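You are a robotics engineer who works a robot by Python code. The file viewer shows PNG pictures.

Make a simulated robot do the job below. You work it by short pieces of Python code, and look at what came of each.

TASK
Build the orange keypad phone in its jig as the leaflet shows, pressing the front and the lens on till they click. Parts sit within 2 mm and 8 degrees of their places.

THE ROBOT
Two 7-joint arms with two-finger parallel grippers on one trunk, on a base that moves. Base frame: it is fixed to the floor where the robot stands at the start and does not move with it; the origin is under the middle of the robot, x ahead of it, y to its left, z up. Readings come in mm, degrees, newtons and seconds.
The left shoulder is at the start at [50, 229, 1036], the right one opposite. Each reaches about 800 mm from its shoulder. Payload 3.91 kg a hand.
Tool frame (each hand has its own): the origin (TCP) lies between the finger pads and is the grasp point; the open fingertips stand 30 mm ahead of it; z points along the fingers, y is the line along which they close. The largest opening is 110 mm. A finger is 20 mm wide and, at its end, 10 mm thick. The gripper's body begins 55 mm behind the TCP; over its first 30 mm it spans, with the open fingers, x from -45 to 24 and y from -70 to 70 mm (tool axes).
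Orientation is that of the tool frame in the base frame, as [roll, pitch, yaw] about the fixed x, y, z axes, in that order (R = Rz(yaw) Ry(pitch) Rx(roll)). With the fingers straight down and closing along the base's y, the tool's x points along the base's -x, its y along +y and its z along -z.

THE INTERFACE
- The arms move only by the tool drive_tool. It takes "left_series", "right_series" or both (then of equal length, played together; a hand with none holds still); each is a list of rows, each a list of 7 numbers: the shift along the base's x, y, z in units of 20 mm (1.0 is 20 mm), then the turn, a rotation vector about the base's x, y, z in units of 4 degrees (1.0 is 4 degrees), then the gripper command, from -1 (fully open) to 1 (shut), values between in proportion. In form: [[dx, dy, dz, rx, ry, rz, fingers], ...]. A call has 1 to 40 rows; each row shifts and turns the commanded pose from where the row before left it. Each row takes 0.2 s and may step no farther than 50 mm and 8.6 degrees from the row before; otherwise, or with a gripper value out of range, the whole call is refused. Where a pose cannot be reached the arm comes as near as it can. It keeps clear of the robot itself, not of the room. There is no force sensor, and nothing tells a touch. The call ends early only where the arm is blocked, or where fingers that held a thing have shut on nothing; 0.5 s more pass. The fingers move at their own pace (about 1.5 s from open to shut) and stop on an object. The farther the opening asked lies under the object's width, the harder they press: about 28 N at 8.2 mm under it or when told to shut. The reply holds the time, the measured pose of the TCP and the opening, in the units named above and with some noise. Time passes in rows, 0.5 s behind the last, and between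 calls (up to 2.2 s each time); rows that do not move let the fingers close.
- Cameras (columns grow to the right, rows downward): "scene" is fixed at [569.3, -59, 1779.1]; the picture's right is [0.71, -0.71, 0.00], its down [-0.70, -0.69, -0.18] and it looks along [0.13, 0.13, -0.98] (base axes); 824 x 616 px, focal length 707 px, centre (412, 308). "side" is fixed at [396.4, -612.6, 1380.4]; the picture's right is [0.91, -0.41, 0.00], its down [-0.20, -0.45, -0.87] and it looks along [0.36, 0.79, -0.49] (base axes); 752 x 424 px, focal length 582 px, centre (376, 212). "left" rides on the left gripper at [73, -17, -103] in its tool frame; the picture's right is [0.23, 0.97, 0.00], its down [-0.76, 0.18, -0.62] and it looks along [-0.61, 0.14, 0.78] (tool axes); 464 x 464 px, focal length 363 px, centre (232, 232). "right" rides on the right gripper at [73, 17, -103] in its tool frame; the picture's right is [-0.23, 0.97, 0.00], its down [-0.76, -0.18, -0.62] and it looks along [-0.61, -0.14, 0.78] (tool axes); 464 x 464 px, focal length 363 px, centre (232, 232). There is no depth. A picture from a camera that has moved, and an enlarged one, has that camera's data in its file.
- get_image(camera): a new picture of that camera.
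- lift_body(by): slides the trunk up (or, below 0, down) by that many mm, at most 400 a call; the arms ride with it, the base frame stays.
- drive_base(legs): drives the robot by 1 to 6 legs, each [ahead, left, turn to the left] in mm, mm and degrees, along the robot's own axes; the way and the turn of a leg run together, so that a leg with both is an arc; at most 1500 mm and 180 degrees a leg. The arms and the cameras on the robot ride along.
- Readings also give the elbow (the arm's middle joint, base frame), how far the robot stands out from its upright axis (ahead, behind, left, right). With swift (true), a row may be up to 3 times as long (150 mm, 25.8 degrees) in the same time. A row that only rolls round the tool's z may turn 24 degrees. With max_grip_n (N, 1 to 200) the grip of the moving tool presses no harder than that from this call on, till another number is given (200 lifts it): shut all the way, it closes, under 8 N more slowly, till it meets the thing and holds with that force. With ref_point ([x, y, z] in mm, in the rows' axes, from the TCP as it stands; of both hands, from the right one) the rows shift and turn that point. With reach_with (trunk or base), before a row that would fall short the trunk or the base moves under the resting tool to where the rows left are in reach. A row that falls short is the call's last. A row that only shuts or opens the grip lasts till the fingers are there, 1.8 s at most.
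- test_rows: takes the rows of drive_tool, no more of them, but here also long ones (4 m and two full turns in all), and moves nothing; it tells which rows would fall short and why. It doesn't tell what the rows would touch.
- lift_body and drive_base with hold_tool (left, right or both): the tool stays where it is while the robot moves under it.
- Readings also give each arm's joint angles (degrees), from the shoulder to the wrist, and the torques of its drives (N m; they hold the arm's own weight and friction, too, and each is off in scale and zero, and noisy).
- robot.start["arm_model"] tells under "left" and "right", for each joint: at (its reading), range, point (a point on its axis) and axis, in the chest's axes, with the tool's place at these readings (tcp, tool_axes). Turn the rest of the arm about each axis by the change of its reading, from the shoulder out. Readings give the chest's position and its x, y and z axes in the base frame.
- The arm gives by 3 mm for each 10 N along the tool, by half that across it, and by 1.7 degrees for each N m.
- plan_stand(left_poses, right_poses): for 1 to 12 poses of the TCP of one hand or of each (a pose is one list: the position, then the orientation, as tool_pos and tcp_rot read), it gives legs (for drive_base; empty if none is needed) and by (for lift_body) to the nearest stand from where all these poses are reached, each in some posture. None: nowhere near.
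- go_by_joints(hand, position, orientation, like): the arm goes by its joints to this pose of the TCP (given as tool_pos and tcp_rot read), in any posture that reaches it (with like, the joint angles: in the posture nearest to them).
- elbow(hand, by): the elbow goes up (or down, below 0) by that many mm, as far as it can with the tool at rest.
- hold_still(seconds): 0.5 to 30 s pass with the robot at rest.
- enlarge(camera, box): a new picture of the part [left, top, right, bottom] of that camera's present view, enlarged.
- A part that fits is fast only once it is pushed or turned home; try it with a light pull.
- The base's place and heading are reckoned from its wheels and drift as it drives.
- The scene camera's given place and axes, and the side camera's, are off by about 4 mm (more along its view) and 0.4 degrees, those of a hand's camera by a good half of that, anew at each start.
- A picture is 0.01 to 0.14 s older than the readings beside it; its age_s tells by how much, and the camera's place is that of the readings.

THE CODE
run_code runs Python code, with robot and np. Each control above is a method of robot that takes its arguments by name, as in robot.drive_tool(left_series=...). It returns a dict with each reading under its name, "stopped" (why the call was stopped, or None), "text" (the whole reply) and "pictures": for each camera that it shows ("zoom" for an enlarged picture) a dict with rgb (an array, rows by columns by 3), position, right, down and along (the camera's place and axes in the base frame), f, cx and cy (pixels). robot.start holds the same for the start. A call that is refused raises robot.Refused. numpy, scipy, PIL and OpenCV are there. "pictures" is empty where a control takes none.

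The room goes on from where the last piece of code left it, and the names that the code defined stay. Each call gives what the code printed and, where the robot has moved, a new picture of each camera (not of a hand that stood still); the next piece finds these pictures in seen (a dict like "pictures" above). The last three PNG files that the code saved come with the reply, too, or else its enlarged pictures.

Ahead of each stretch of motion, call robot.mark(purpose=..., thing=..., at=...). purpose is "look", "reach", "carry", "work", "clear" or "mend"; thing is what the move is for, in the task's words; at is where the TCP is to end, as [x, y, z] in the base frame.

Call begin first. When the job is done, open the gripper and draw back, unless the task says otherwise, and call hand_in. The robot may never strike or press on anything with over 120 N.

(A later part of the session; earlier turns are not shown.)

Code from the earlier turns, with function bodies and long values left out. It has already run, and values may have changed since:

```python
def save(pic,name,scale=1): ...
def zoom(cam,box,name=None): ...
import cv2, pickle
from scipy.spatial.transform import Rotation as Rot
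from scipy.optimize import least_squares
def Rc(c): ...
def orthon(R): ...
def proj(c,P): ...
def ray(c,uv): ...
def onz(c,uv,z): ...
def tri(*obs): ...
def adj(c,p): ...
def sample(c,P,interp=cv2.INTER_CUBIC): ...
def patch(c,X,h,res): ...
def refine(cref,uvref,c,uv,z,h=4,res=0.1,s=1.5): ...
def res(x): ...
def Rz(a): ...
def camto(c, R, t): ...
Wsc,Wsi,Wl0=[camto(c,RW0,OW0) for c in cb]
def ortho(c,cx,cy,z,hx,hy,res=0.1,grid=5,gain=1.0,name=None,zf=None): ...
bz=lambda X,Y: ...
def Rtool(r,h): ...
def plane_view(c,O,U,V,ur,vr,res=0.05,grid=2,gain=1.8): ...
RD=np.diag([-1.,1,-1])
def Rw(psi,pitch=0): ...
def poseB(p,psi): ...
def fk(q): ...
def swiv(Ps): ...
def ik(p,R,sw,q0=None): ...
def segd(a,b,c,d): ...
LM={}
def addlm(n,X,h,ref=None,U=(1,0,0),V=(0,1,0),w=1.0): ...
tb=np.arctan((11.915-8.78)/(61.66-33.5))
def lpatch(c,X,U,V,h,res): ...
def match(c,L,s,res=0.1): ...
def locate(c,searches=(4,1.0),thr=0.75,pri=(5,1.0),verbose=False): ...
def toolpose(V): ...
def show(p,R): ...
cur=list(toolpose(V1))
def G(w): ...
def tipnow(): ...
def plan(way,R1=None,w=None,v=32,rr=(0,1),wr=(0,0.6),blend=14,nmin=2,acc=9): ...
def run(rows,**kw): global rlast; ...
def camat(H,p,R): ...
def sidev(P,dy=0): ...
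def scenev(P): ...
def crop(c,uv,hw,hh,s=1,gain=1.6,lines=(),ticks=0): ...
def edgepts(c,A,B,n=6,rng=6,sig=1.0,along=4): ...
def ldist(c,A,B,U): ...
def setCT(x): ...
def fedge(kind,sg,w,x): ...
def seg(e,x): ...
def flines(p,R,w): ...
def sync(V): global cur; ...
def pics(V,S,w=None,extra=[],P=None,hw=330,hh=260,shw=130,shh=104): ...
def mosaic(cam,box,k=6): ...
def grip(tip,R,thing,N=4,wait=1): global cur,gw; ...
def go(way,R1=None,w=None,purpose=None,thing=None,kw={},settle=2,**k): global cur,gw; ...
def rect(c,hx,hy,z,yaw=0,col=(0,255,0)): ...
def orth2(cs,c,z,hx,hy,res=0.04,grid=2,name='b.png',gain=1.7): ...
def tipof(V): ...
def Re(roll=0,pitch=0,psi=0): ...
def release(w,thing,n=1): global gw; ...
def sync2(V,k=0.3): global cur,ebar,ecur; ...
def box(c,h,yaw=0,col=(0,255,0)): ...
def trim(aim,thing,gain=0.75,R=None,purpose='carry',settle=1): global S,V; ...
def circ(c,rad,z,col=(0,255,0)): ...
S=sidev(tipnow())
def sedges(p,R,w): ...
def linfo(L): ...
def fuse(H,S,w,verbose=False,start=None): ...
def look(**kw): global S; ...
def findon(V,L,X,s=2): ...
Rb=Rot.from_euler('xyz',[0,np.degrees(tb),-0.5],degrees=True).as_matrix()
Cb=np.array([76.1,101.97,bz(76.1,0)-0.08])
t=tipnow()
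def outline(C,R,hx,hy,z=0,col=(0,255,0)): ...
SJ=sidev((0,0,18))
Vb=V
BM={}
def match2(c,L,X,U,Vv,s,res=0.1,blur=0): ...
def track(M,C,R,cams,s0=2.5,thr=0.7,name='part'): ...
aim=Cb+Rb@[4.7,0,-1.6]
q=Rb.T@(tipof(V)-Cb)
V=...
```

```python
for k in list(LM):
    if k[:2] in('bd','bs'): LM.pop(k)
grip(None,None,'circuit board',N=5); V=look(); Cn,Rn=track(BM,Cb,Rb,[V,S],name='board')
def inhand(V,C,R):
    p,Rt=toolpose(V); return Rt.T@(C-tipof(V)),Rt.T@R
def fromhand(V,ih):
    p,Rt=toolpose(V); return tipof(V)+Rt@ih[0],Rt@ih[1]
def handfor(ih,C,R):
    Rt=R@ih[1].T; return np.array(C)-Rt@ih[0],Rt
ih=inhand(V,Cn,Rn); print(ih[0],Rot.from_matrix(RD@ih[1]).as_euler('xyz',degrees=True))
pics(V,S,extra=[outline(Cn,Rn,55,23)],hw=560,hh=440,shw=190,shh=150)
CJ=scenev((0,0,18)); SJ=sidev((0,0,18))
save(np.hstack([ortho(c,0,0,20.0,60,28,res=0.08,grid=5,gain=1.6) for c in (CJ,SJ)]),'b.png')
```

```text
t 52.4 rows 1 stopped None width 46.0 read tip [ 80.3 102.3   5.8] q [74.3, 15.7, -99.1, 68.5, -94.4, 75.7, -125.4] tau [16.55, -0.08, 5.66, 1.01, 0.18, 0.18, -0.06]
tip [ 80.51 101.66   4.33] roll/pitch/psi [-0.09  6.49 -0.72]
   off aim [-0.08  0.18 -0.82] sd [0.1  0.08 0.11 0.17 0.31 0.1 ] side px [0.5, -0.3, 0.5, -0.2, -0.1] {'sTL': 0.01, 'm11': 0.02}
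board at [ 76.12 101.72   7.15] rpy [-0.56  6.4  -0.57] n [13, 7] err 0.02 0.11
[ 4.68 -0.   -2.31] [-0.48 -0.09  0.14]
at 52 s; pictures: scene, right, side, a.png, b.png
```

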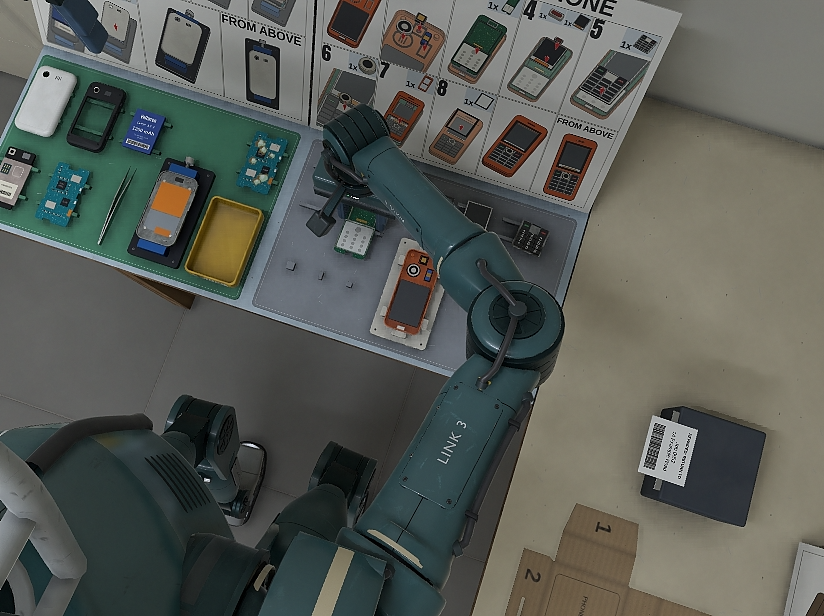

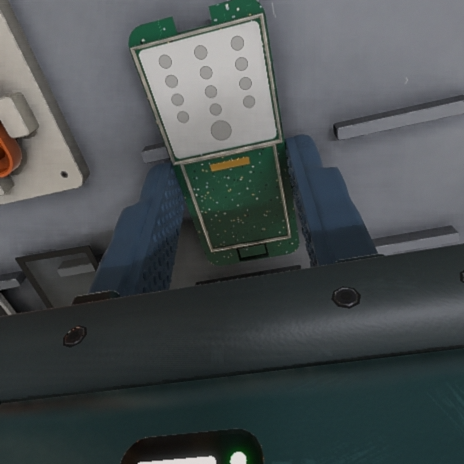

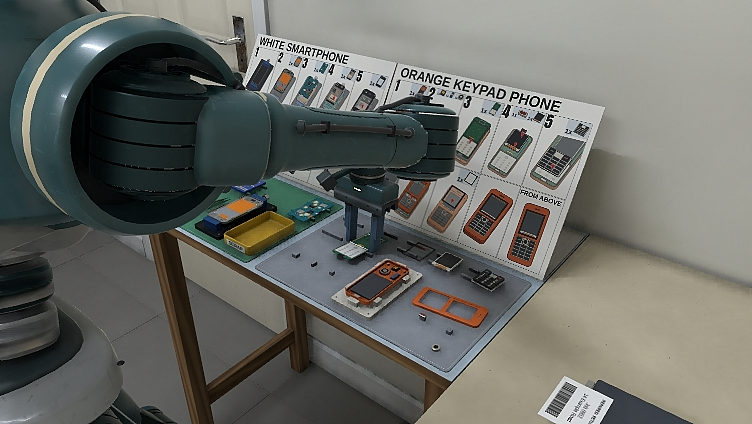

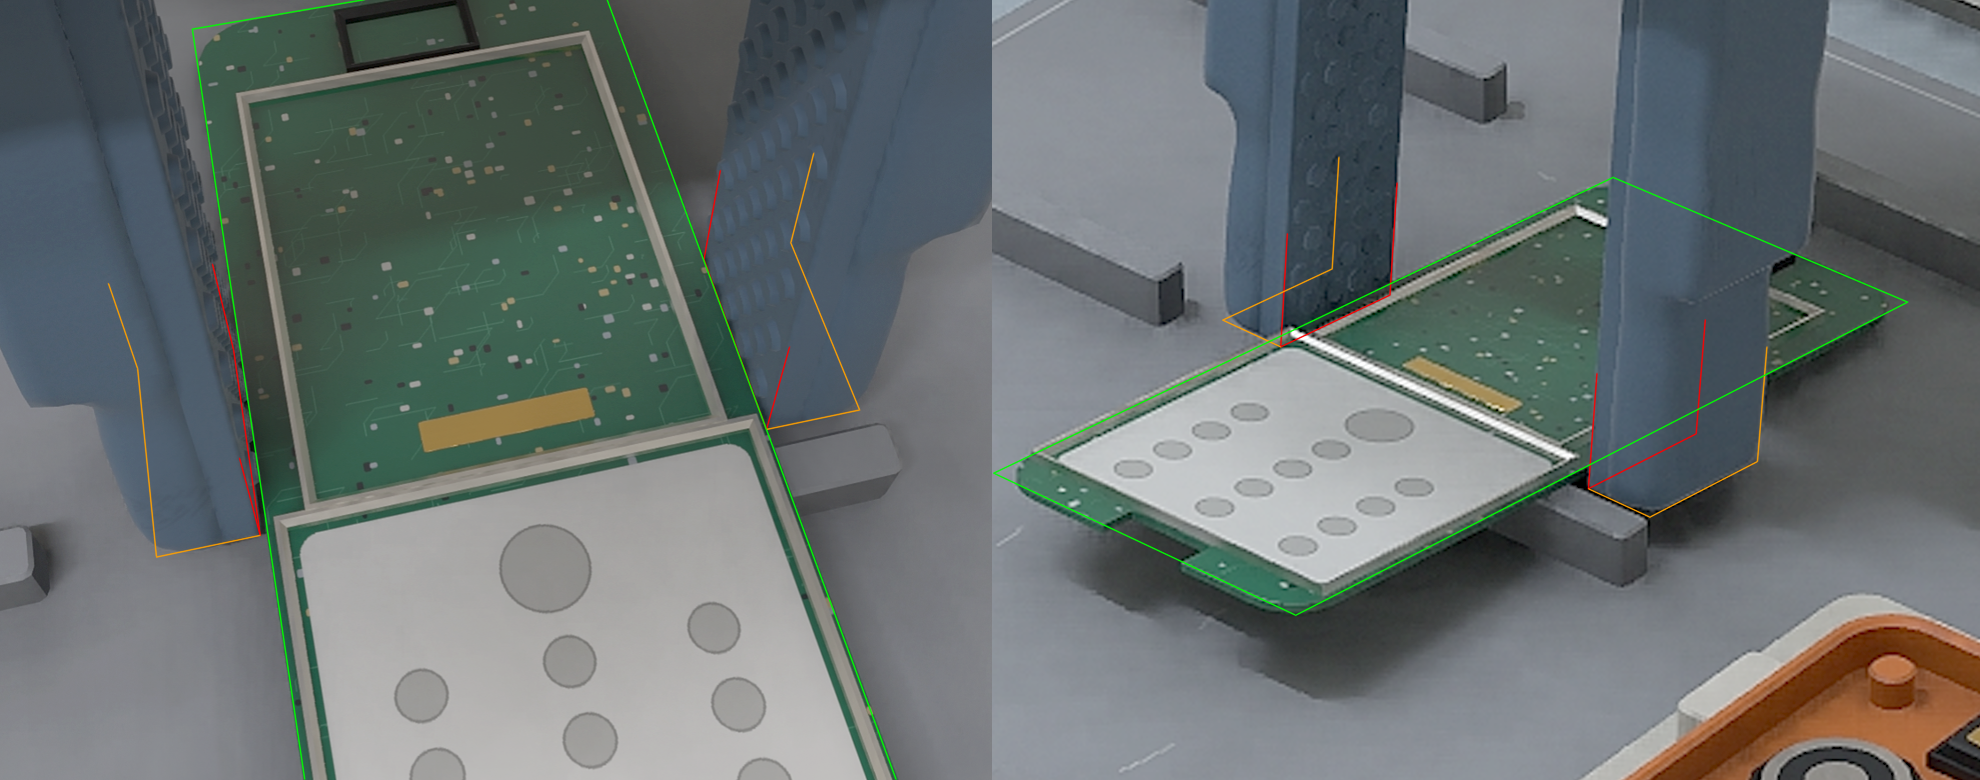

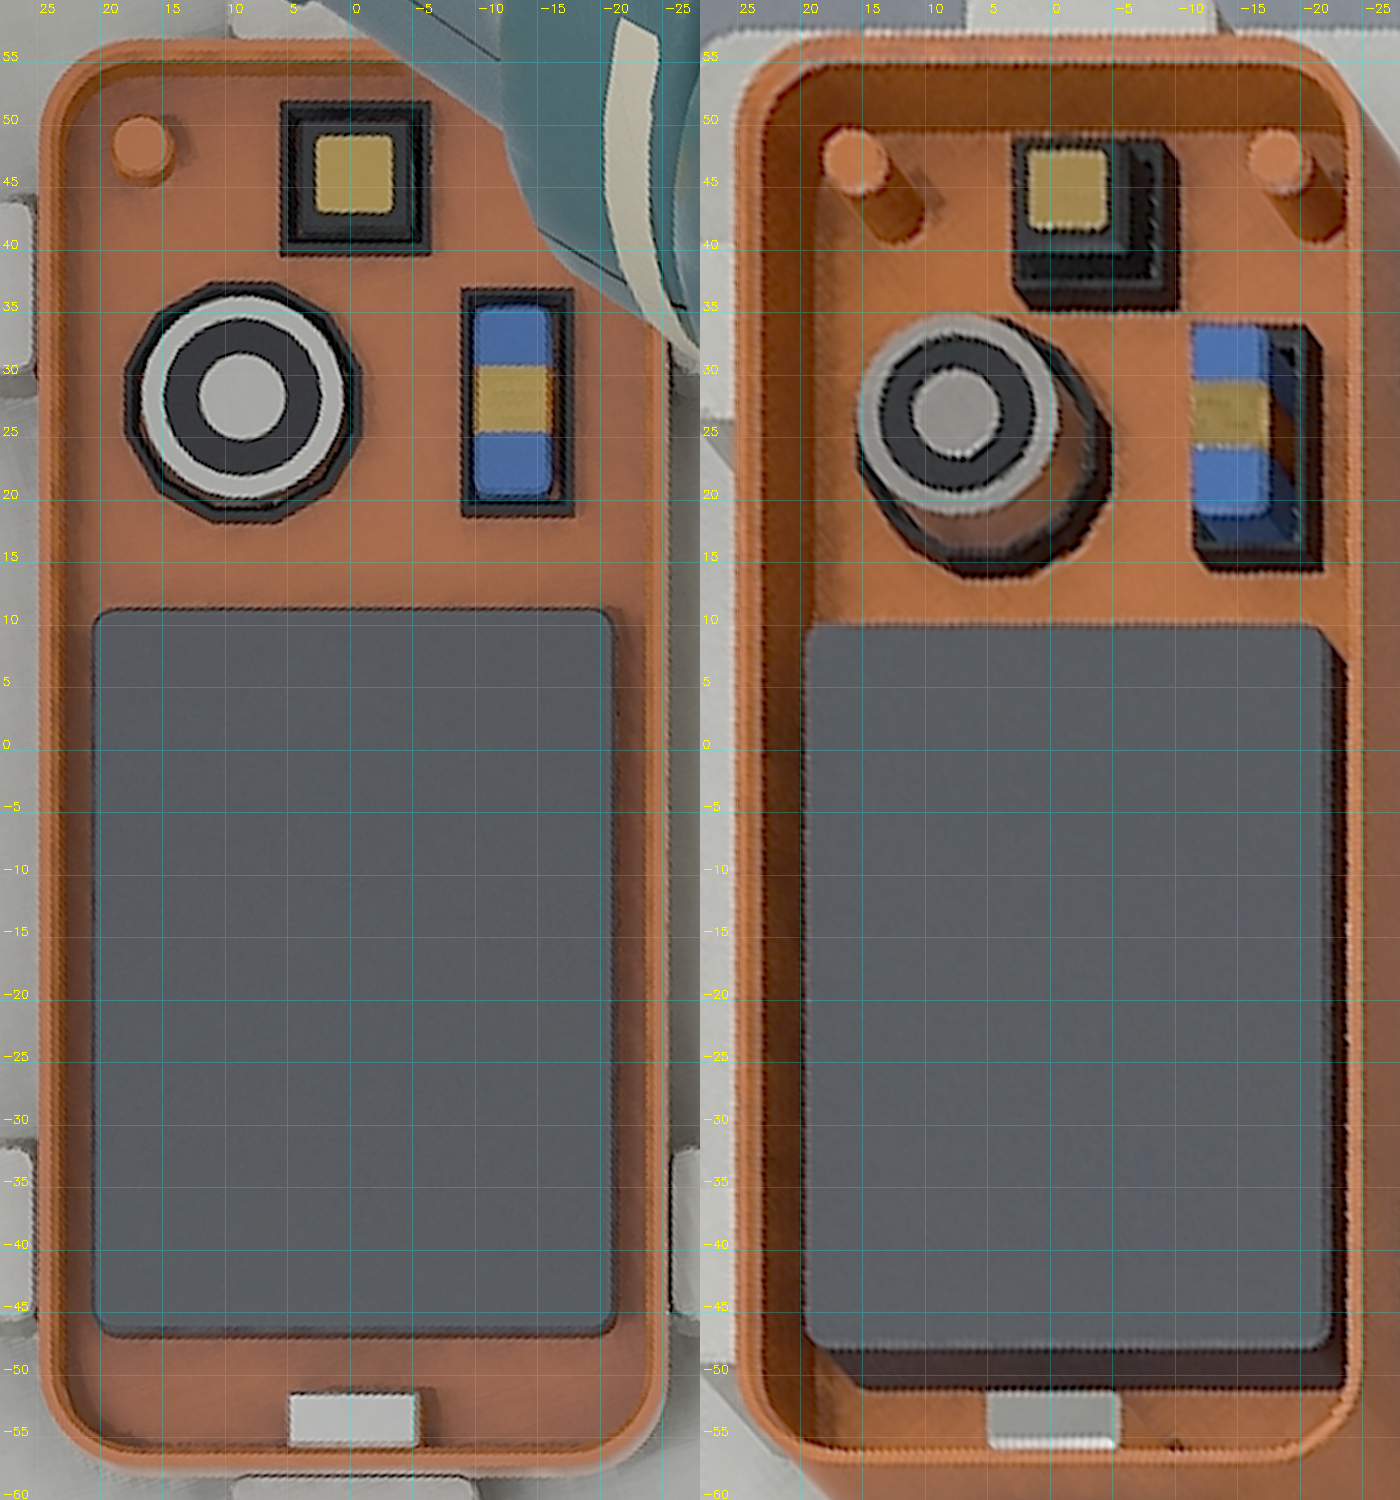

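```python
SH=np.array([-0.25,-0.23])
aim,Rt=handfor(ih,[SH[0],SH[1],20.7+2.31],Rot.from_euler('x',-0.3,degrees=True).as_matrix()); print(aim)
ebar=np.array([0.45,-0.3,0.45]); V['used']=1; sync2(V,0.0); t=tipnow()
r=go([(t[0],t[1],46),(aim[0],aim[1],46),aim+[0,0,2.0]],Rt,rr=(0.1,0.8),purpose='carry',thing='circuit board',acc=5,settle=5)
V=look(); CJ=scenev((0,0,20)); Cn,Rn=track(BM,*fromhand(V,ih),[V,S,CJ],name='board'); ih=inhand(V,Cn,Rn); print(ih[0])
pics(V,S,extra=[outline(Cn,Rn,55,23)],hw=700,hh=560,shw=230,shh=180)
```

```text
[ 4.43 -0.23 20.7 ]
   e [ 1.61 -0.89  0.09] mean [ 0.45 -0.3   0.45]
t 56.5 rows 20 stopped None width 46.0 read tip [ 5.3 -0.2 24.2] q [77.5, 42.2, -103.7, 104.0, -105.1, 71.0, -114.4] tau [13.71, 1.52, 5.86, 1.34, 0.06, 0.14, -0.07]
tip [ 4.91 -1.31 23.86] roll/pitch/psi [ 0.27  0.05 -0.2 ]
   off aim [ 0.47 -1.08  1.16] sd [0.19 0.12 0.17 0.12 0.1  0.12] side px [0.0, 0.1, 0.5, -0.5, 0.2] {'sTR': 0.0, 'm0': 0.03, 'm9': 0.11, 'fw2': 0.06, 'fw3': 0.29, 'fw4': 0.58}
board at [ 0.24 -1.25 26.11] rpy [-0.42  0.12 -0.17] n [13, 8, 5] err 0.06 0.24
[ 4.66  0.06 -2.25]
at 57 s; pictures: scene, right, side, a.png
```

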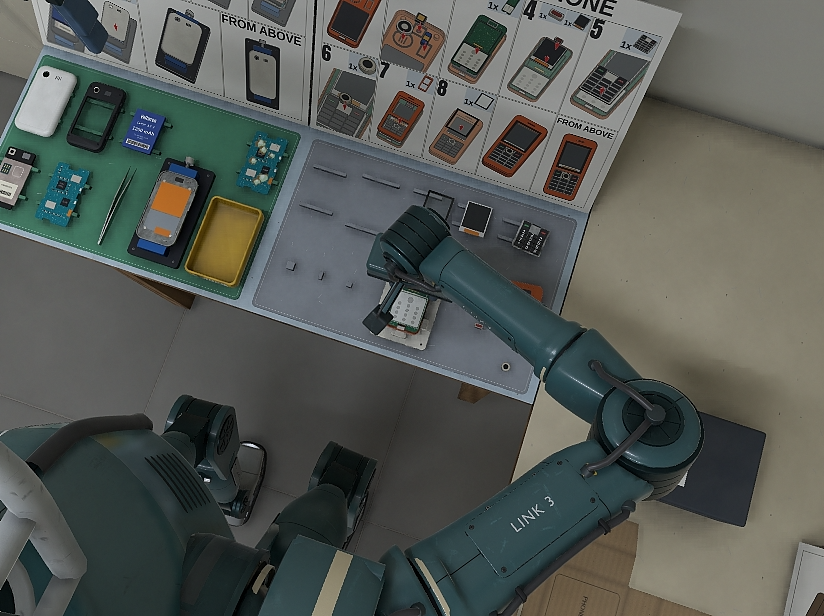

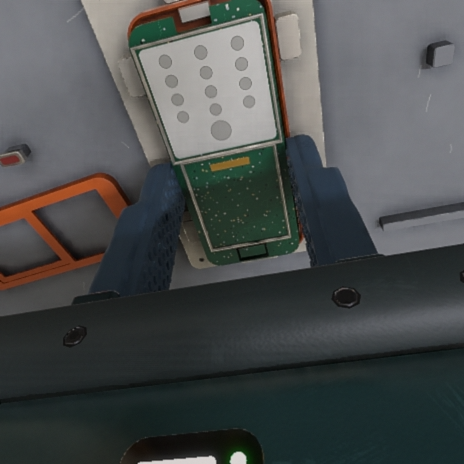

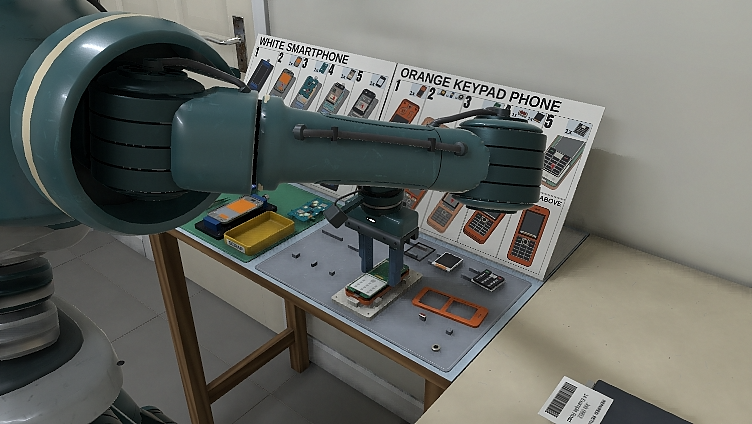

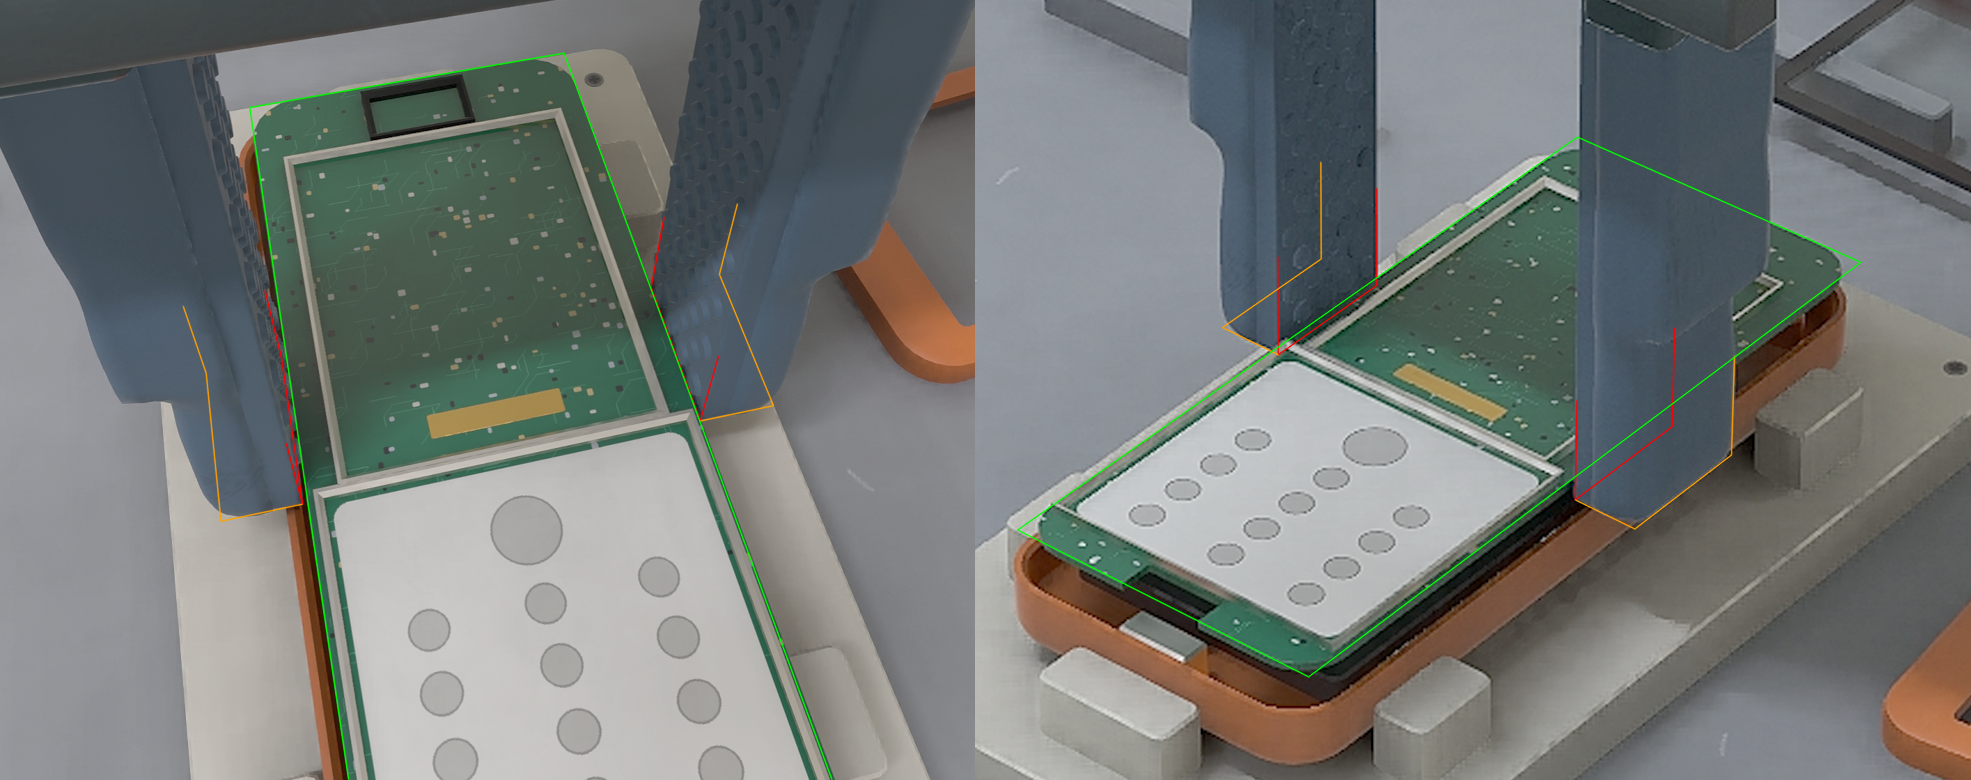

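```python
for k in('fw3','fw4'): LM.pop(k)
track(BM,Cn,Rn,[S,CJ],name='board (fixed cameras)')
aim,Rt=handfor(ih,[SH[0],SH[1],20.75+2.28],Rot.from_euler('x',-0.45,degrees=True).as_matrix())
sync2(V,0.5)
r=go([aim+[0,0,0.1]],Rt,purpose='carry',thing='circuit board',acc=2,settle=6)
def seeboard():
    global V,CJ,Cn,Rn
    V=look(); CJ=scenev((0,0,20)); Cn,Rn=track(BM,*fromhand(V,ih),[V,S,CJ],name='board'); track(BM,Cn,Rn,[S,CJ],name='board (fixed cameras)')
    pics(V,S,extra=[outline(Cn,Rn,55,23)],hw=700,hh=560,shw=230,shh=180)
seeboard()
```

```text
board (fixed cameras) at [ 0.33 -1.11 25.94] rpy [-0.39  0.13 -0.22] n [8, 5] err 0.01 0.06
   e [ 0.92 -1.38  1.61] mean [ 0.54 -0.52  0.68]
t 58.4 rows 9 stopped None width 46.0 read tip [ 5.8 -0.2 20.8] q [77.1, 42.2, -103.9, 104.2, -105.9, 70.5, -113.9] tau [13.47, 0.86, 6.06, 1.59, 0.06, 0.14, -0.1]
tip [ 4.79 -0.15 21.29] roll/pitch/psi [ 0.39 -0.42 -0.23]
   off aim [0.38 0.14 0.4 ] sd [0.18 0.11 0.16 0.13 0.1  0.11] side px [-0.0, 0.1, 0.3, -0.5, 0.2] {'sTR': 0.01, 'm0': 0.05, 'm9': 0.08, 'fw2': 0.07}
board at [ 0.1  -0.12 23.51] rpy [-0.19 -0.39 -0.14] n [13, 7, 4] err 0.05 0.12
board (fixed cameras) at [ 0.18 -0.01 23.33] rpy [-0.3  -0.34 -0.24] n [7, 4] err 0.01 0.04
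at 58 s; pictures: scene, side, a.png
```

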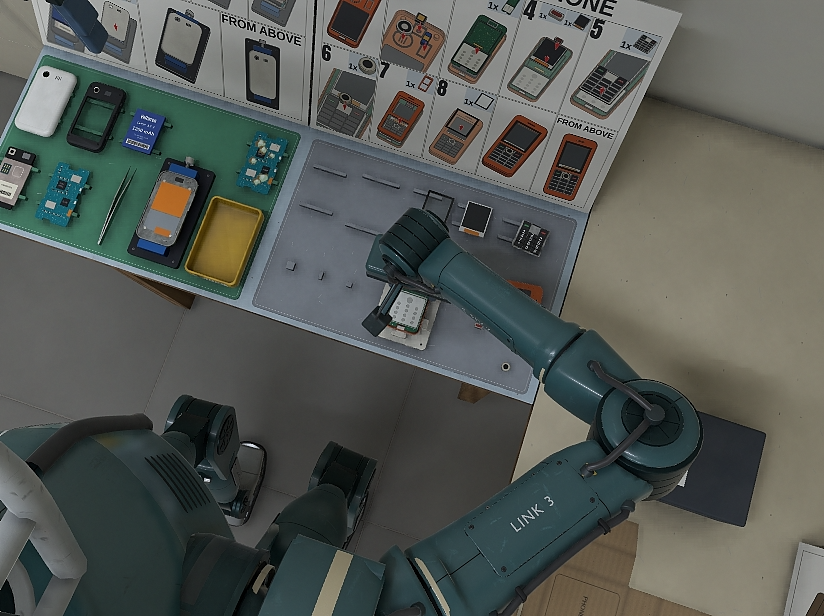

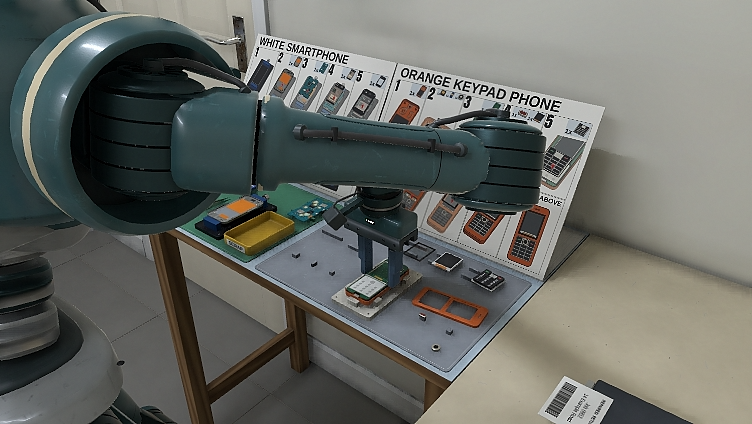

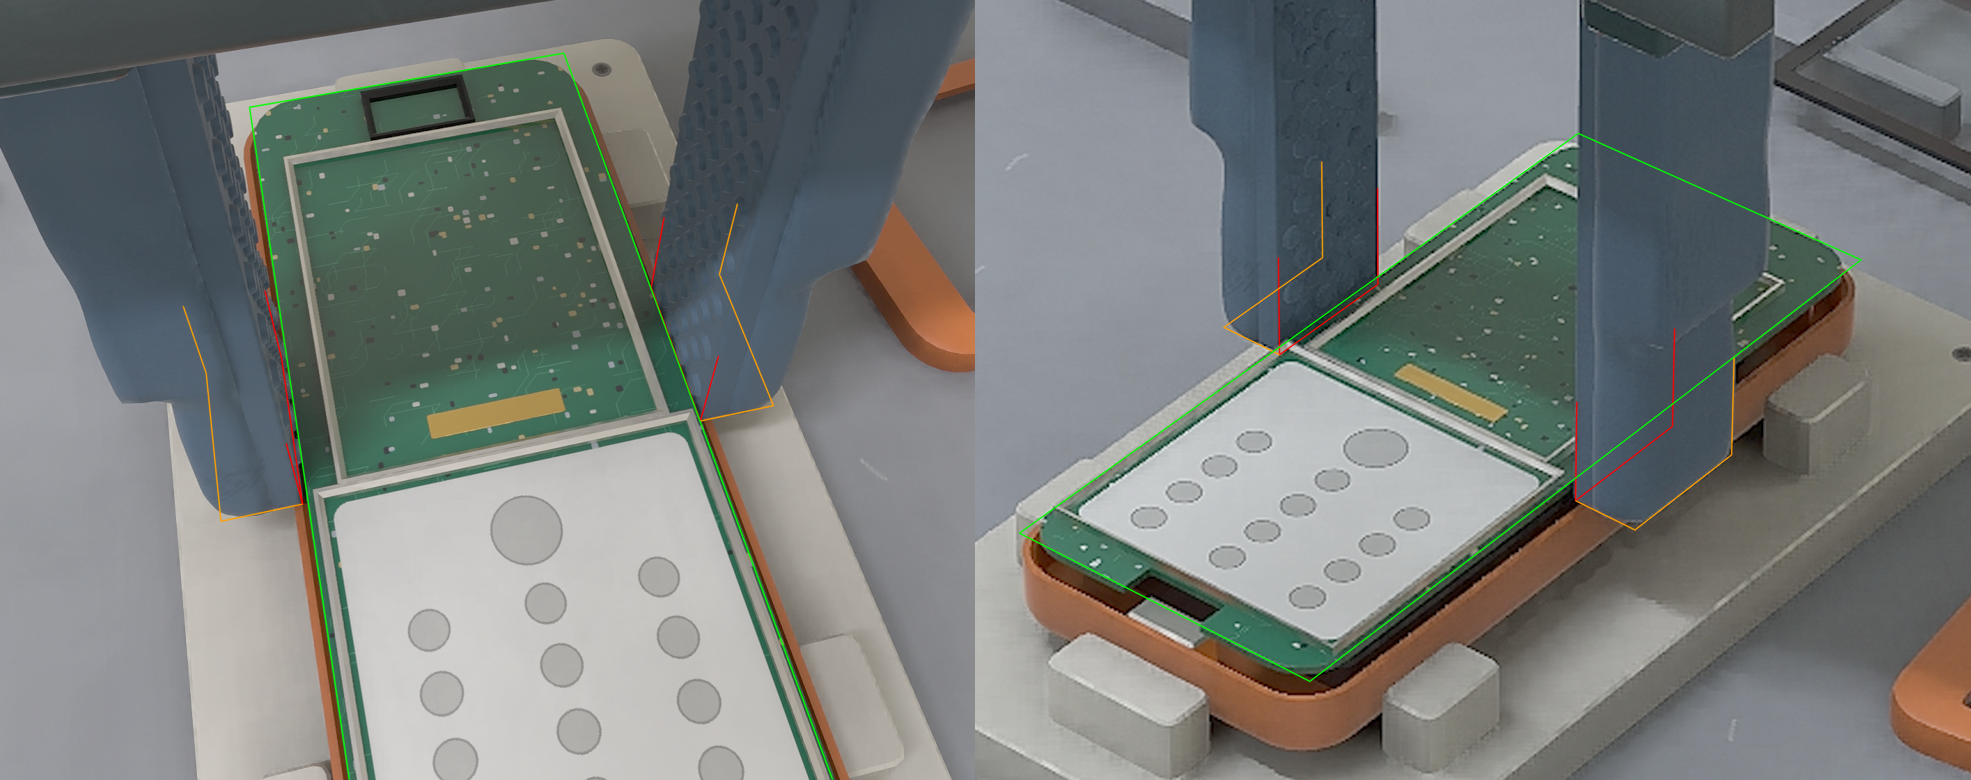

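```python
sync2(V,1.0)
r=go([tipnow()+[-0.28,-0.08,-0.35]],Rz(0.1)@cur[1],purpose='carry',thing='circuit board',settle=5)
seeboard()
if np.abs(Cn[:2]+0.05-SH).max()<0.4:
    release(50,'circuit board'); V=look(); CJ=scenev((0,0,20)); Cn,Rn=track(BM,np.array([SH[0],SH[1],19.7]),np.eye(3),[V,S,CJ],name='board'); track(BM,Cn,Rn,[S,CJ],name='fixed')
    pics(V,S,extra=[],hw=700,hh=560,shw=230,shh=180)
```

```text
e [ 1.11 -0.81  1.55] mean [ 0.66 -0.57  0.86]
t 59.9 rows 7 stopped None width 46.0 read tip [ 5.6 -0.3 22. ] q [77.1, 42.2, -103.9, 104.4, -106.0, 70.4, -114.3] tau [12.35, 1.26, 5.03, 1.79, 0.21, 0.33, -0.09]
tip [ 4.13 -0.28 20.87] roll/pitch/psi [ 0.32 -0.48  0.24]
   off aim [-0.38 -0.05 -0.07] sd [0.17 0.1  0.15 0.11 0.1  0.09] side px [0.3, 0.1, 0.4, -0.5, 0.2] {'sTR': 0.01, 'm0': 0.02, 'm5': 0.04, 'm9': 0.02, 'fw2': 0.02}
board at [-0.58 -0.29 23.13] rpy [-0.22 -0.43  0.34] n [13, 7, 4] err 0.04 0.11
board (fixed cameras) at [-0.55 -0.22 23.  ] rpy [-0.31 -0.37  0.29] n [7, 4] err 0.01 0.04
t 60.5 rows 1 stopped None width 50.1 read tip [ 4.6 -1.2 20.7] q [77.0, 42.2, -104.0, 104.3, -106.1, 70.3, -114.3] tau [13.16, 0.85, 6.08, 1.25, 0.01, 0.08, -0.16]
tip [ 3.55 -0.31 19.63] roll/pitch/psi [ 0.2  -0.33  0.24]
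   off aim [-0.97 -0.08 -1.3 ] sd [0.17 0.11 0.14 0.13 0.1  0.11] side px [0.1, -0.3, 0.9, -0.5, -0.0] {'sTR': 0.01, 'm0': 0.02, 'm9': 0.06, 'fw2': 0.08}
board at [-0.61 -0.25 19.98] rpy [-0.11 -0.14  0.2 ] n [13, 8, 4] err 0.04 0.10
fixed at [-0.6  -0.21 19.88] rpy [ 0.03 -0.08  0.14] n [8, 4] err 0.01 0.04
at 61 s; pictures: scene, right, side, a.png
```

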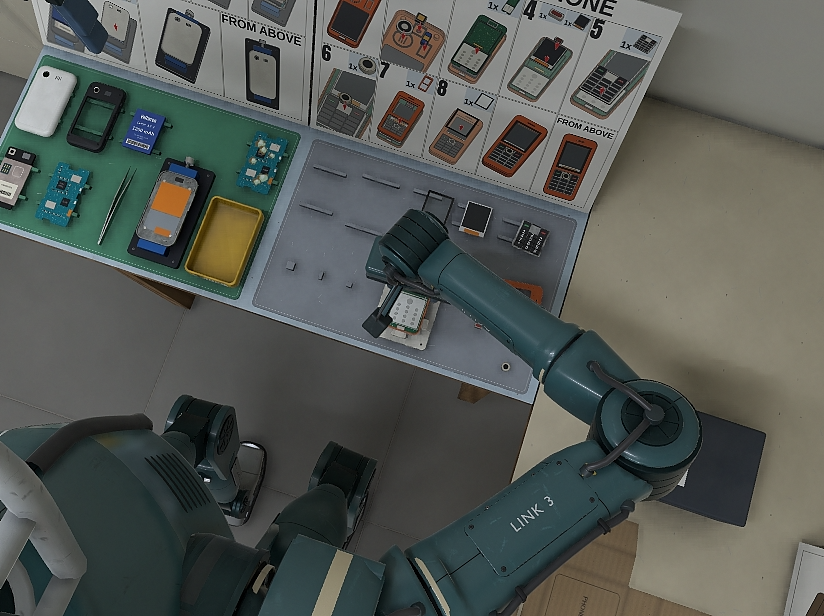

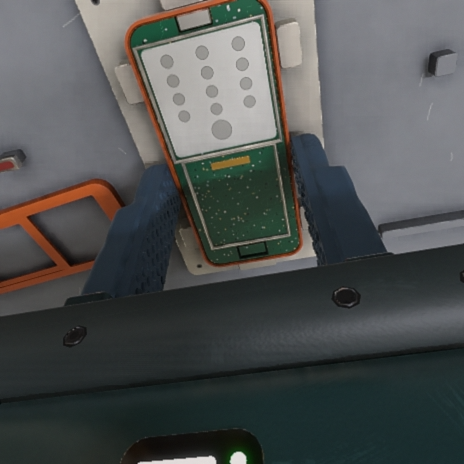

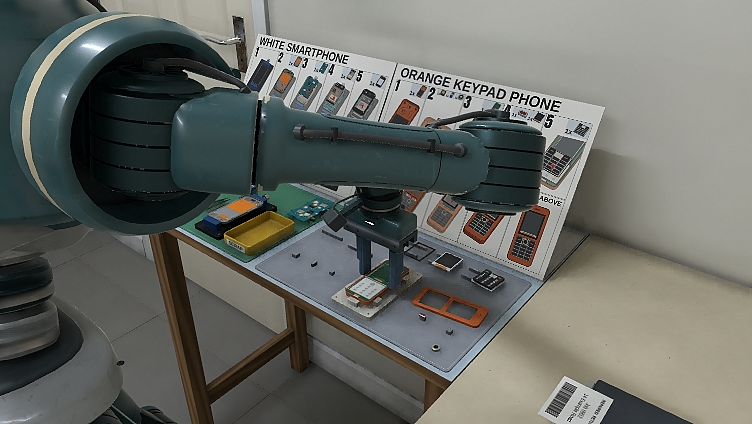

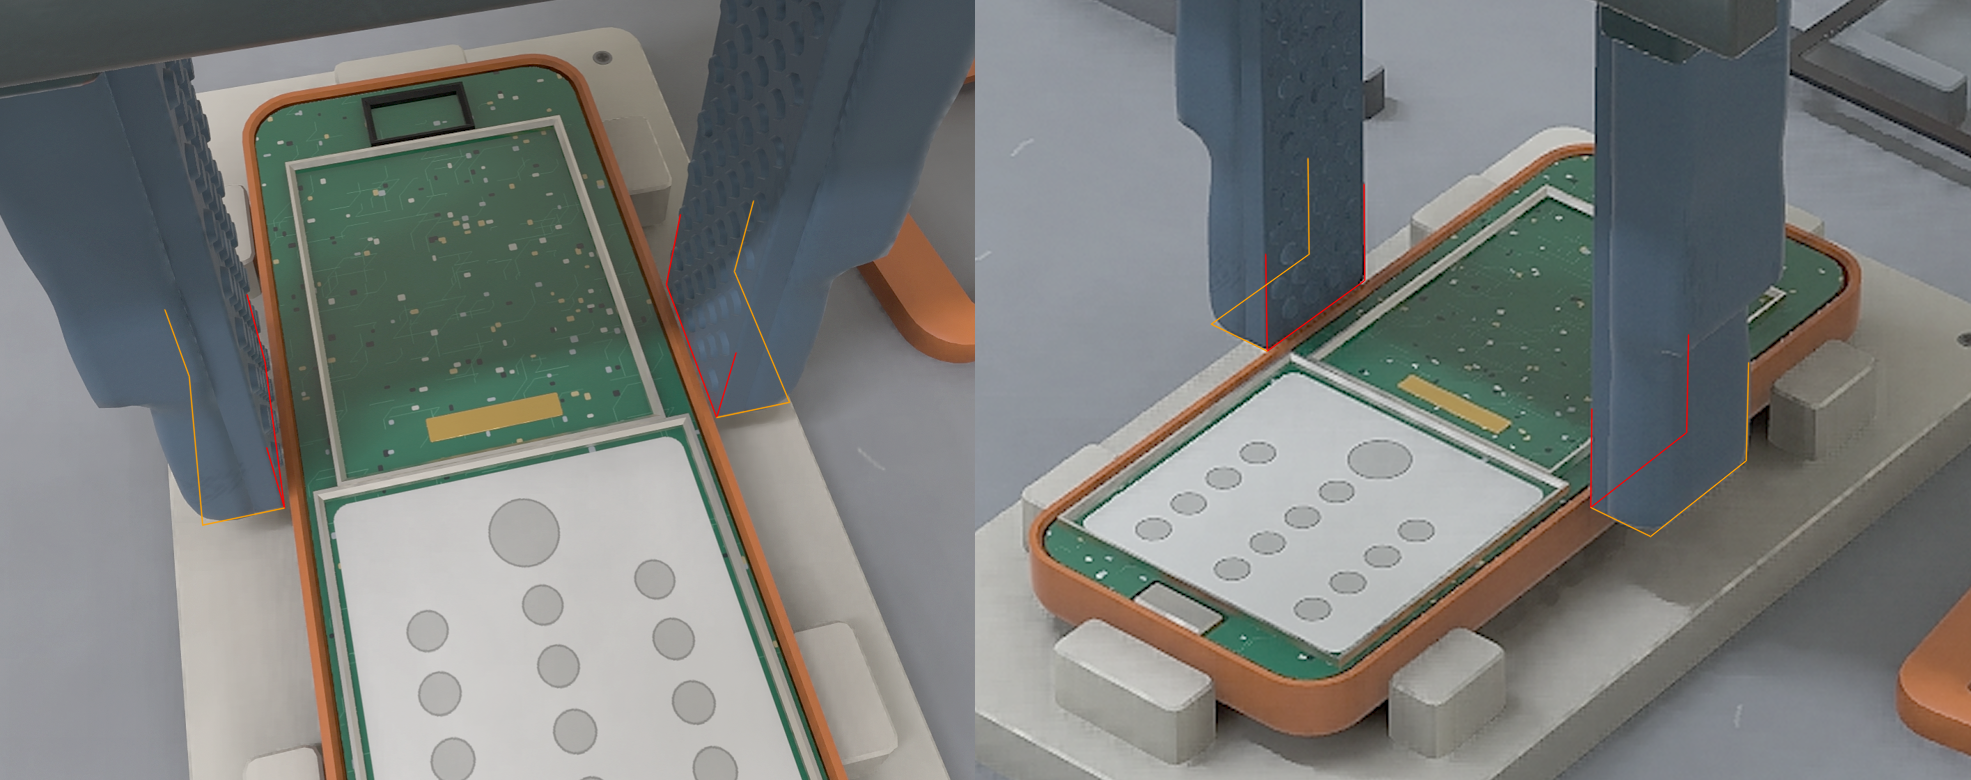

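```python
Vb2=V
release(56,'circuit board')
ebar=np.array([0.3,-0.4,0.6]); V['used']=1; sync2(V,0.0); t=tipnow()
aim=np.array([-15.95,-99.95,8.3])
r=go([(t[0],t[1],42),(aim[0],aim[1],40),aim+[0,0,0.2]],Re(0,0,0),w=20,wr=(0.3,0.65),purpose='reach',thing='earpiece',acc=5,settle=4)
V=look(); pics(V,S,extra=[rect(aim,3,6,9.5)])
CJ=scenev((0,0,20)); SJ=sidev((0,0,20)); CB,RB=track(BM,Cn,Rn,[SJ,CJ],name='board')
save(np.hstack([ortho(c,0,0,21.45,60,28,res=0.08,grid=5,gain=1.6) for c in (CJ,Vb2)]),'b.png')
```

```text
t 61.1 rows 1 stopped None width 56.0 read tip [ 5.7  0.  21.7] q [77.1, 42.2, -104.0, 104.4, -106.0, 70.4, -114.2] tau [13.88, 1.15, 5.77, 1.66, 0.04, 0.08, -0.15]
   e [ 0.15 -0.89  0.24] mean [ 0.3 -0.4  0.6]
t 64.8 rows 18 stopped None width 20.0 read tip [ -14.7 -101.3    9.7] q [76.3, 58.0, -106.3, 107.3, -106.5, 65.8, -126.2] tau [11.82, 2.32, 5.61, 1.48, 0.05, 0.15, -0.1]
tip [ -15.95 -100.93    8.09] roll/pitch/psi [ 0.19 -0.19 -0.01]
   off aim [ 0.   -0.98 -0.41] sd [0.08 0.08 0.13 0.17 0.33 0.12] side px [-0.1, 0.3, 1.5, -1.0, 0.1] {'nav': 0.02, 'm9': 0.07, 'm19': 0.04}
board at [-0.58 -0.15 19.86] rpy [ 0.06 -0.15  0.21] n [9, 13] err 0.02 0.11
at 65 s; pictures: scene, right, side, a.png, b.png
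```

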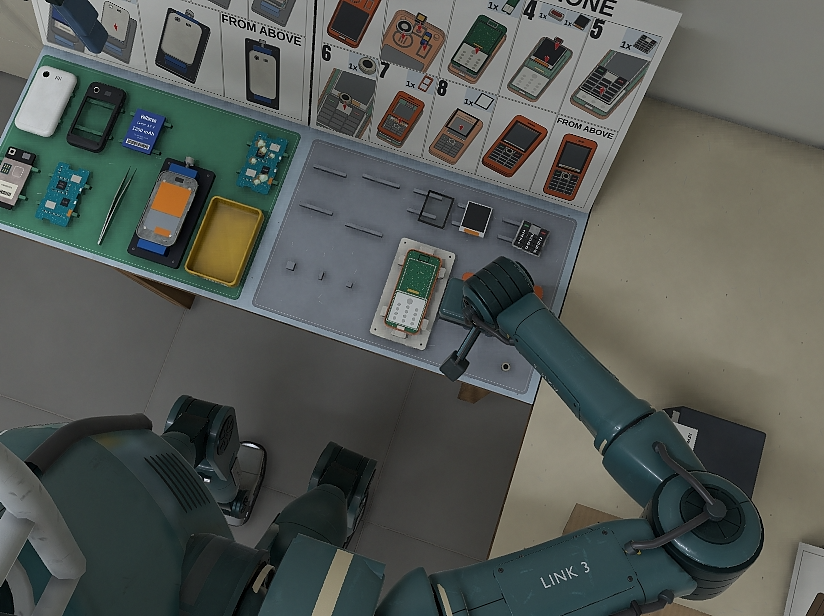

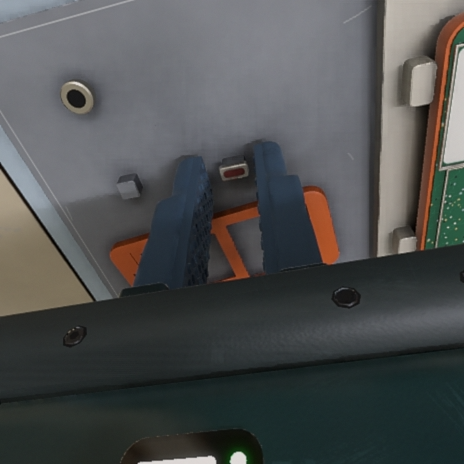

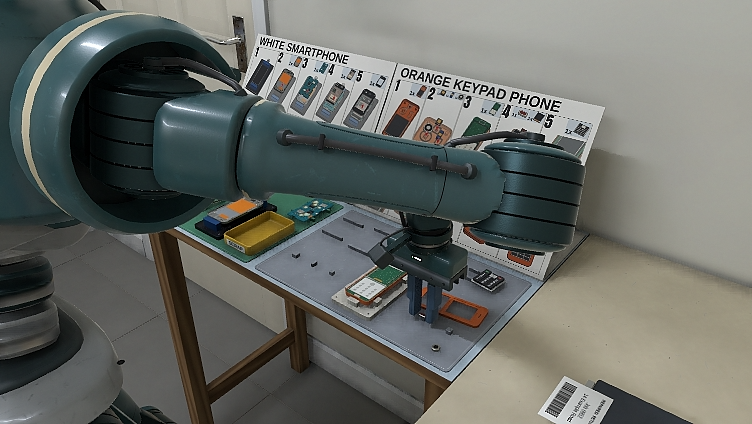

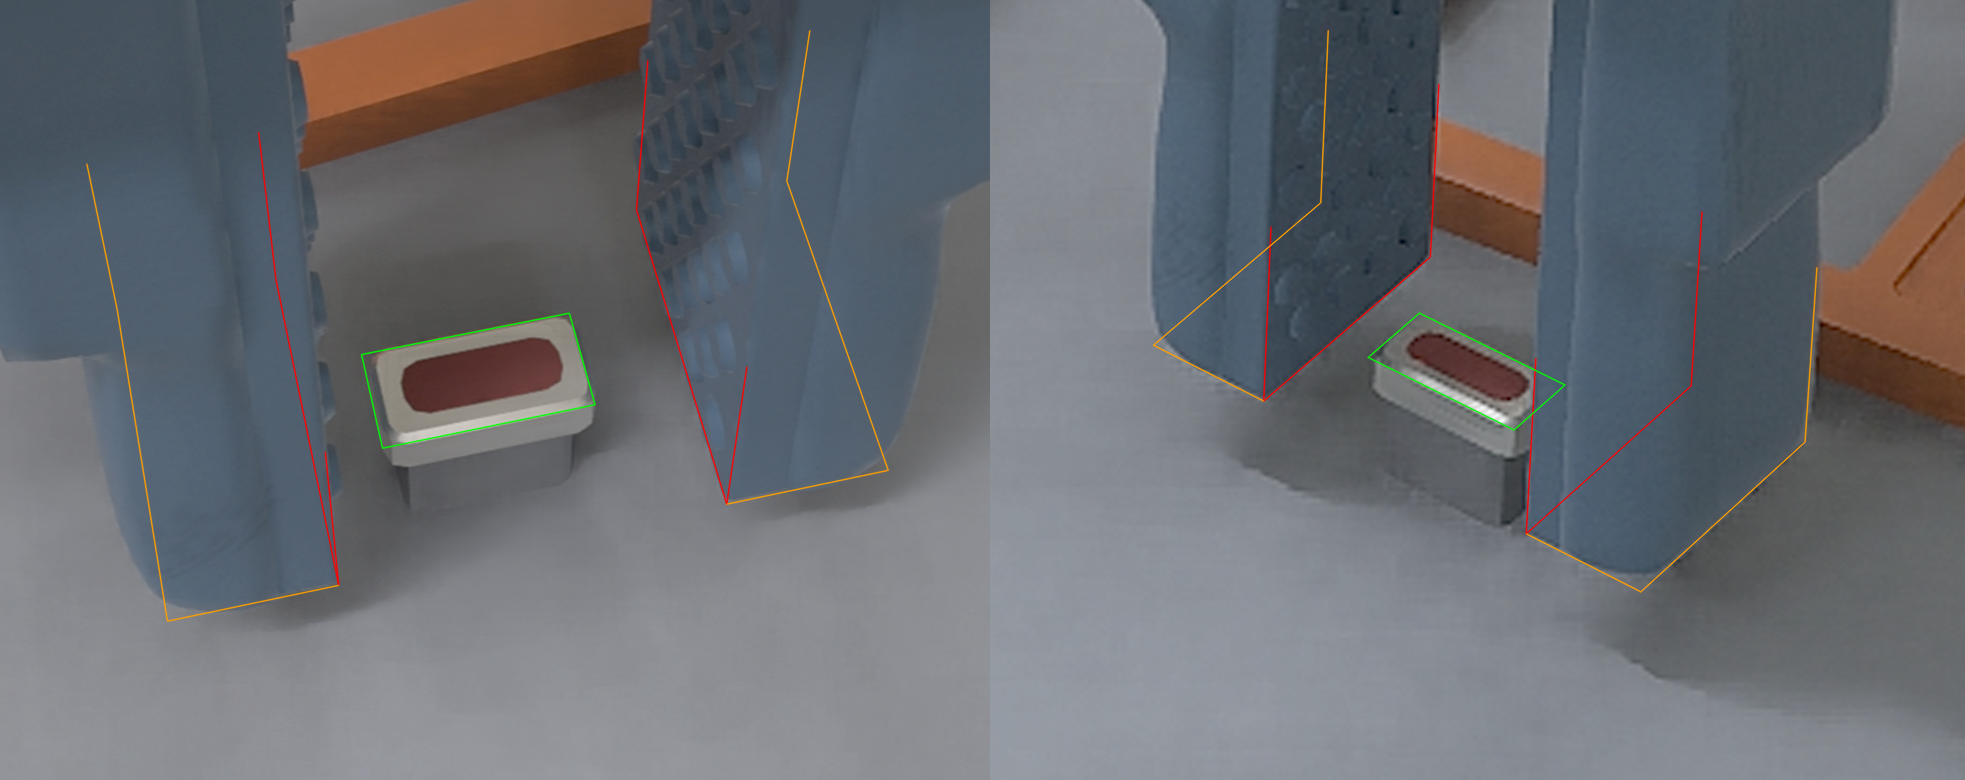

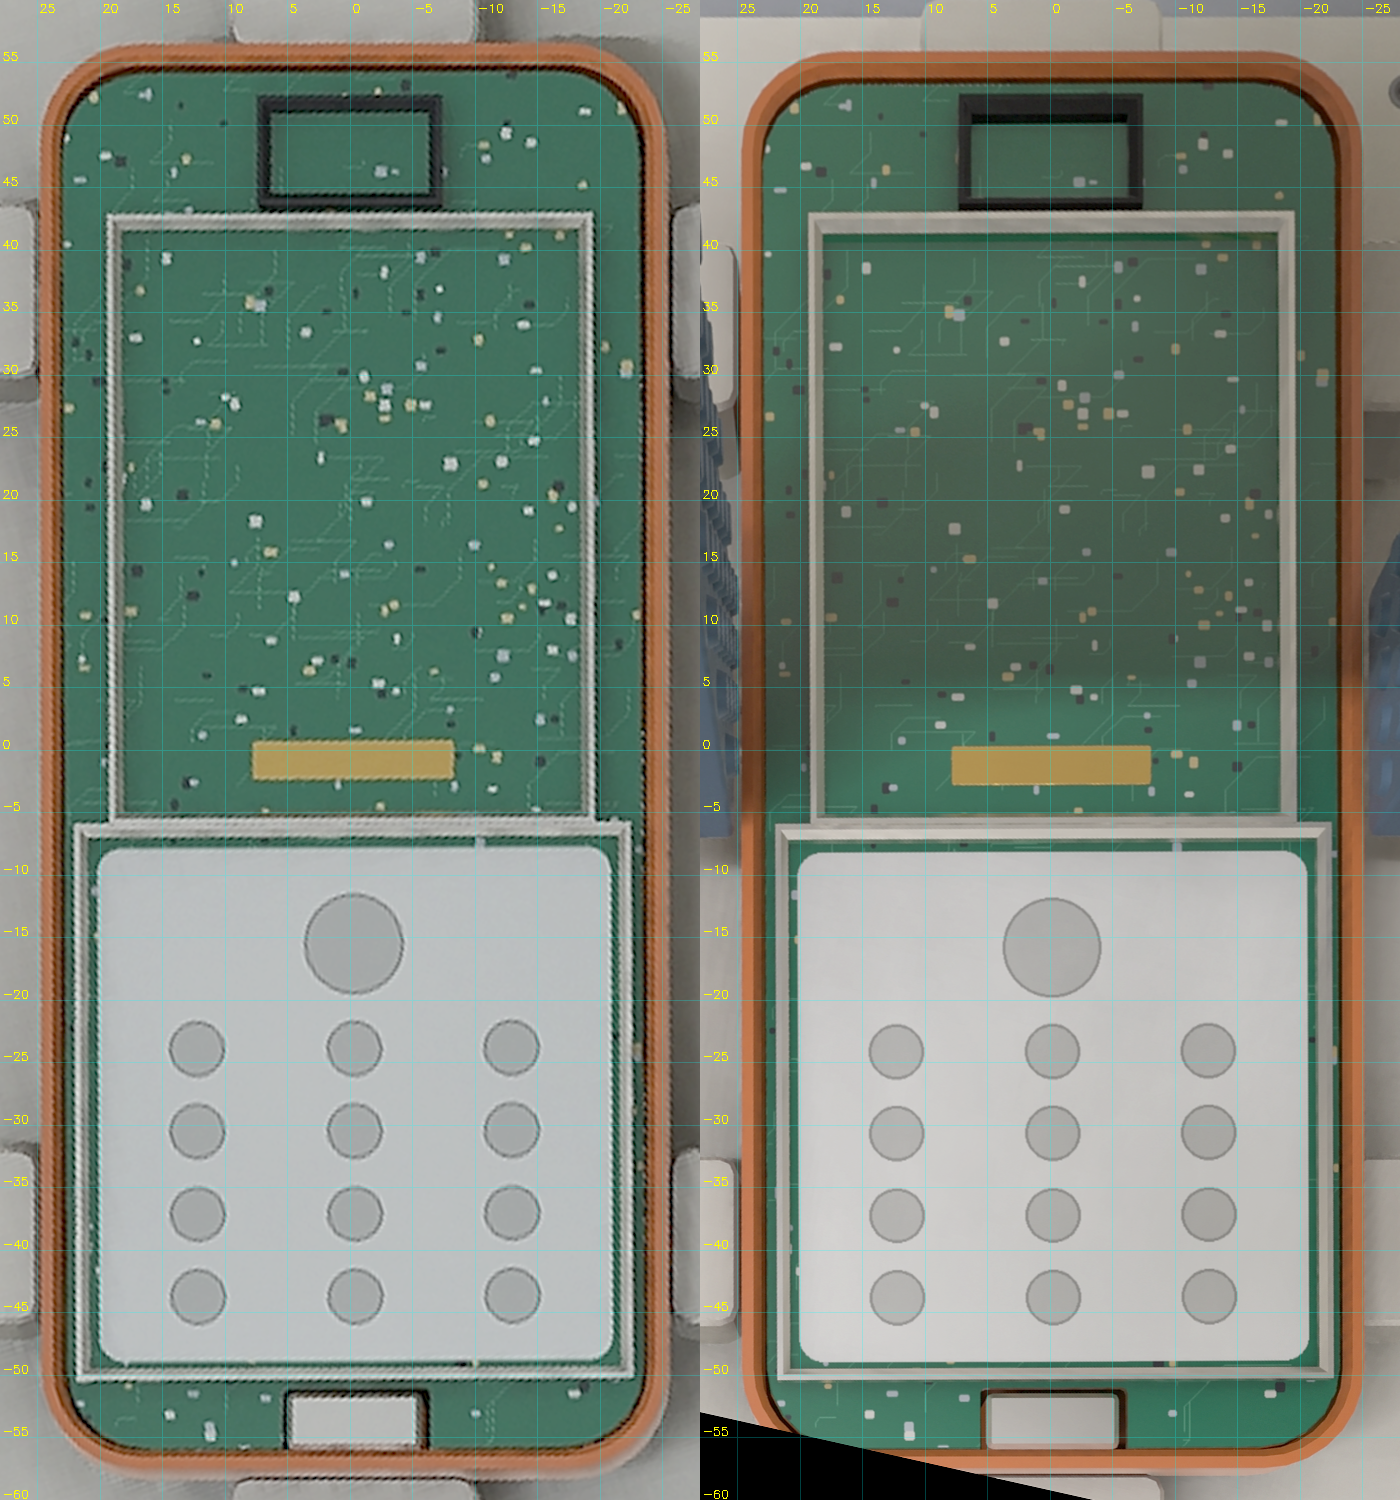

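```python
def boardLM(C,R,keys,w=0.5):
    for k in list(LM):
        if k[:2]=='B_': LM.pop(k)
    for k in keys:
        L=BM[k]; addlm('B_'+k,C+R@L['b'],L['h'],ref=CJb,w=w); LM['B_'+k]['Xt']=CB0+RB0@L['b']
CJb=CJ; CB0,RB0=CB.copy(),RB.copy(); boardLM(CB,RB,BM.keys())
Ve=V; Lear=dict(X=None,Xt=np.array([-15.95,-99.95,9.6]),h=3.0,ref=Wsc,U=np.array([1.,0,0]),V=np.array([0,1.,0]))
LM.pop('ear'); grip(None,None,'earpiece',N=4); V=look(); Vg=V
orth2([Ve,V],(-16,-100),9.6,8,10,res=0.03)
pics(V,S)
```

```text
t 65.8 rows 1 stopped None width 11.6 read tip [ -14.7 -101.3    9.8] q [76.3, 58.0, -106.3, 107.3, -106.5, 65.8, -126.2] tau [11.65, 1.73, 5.66, 1.33, 0.09, 0.11, -0.09]
tip [ -15.84 -101.01    8.19] roll/pitch/psi [ 0.2  -0.1  -0.07]
   off aim [ 0.11 -1.06 -0.31] sd [0.08 0.08 0.12 0.16 0.27 0.11] side px [-0.3, 0.6, 1.5, -1.2, 0.2] {'nav': 0.02, 'm9': 0.1, 'm19': 0.06, 'fw1': 0.16, 'fw2': 0.09}
at 66 s; pictures: scene, right, side, b.png, a.png
```

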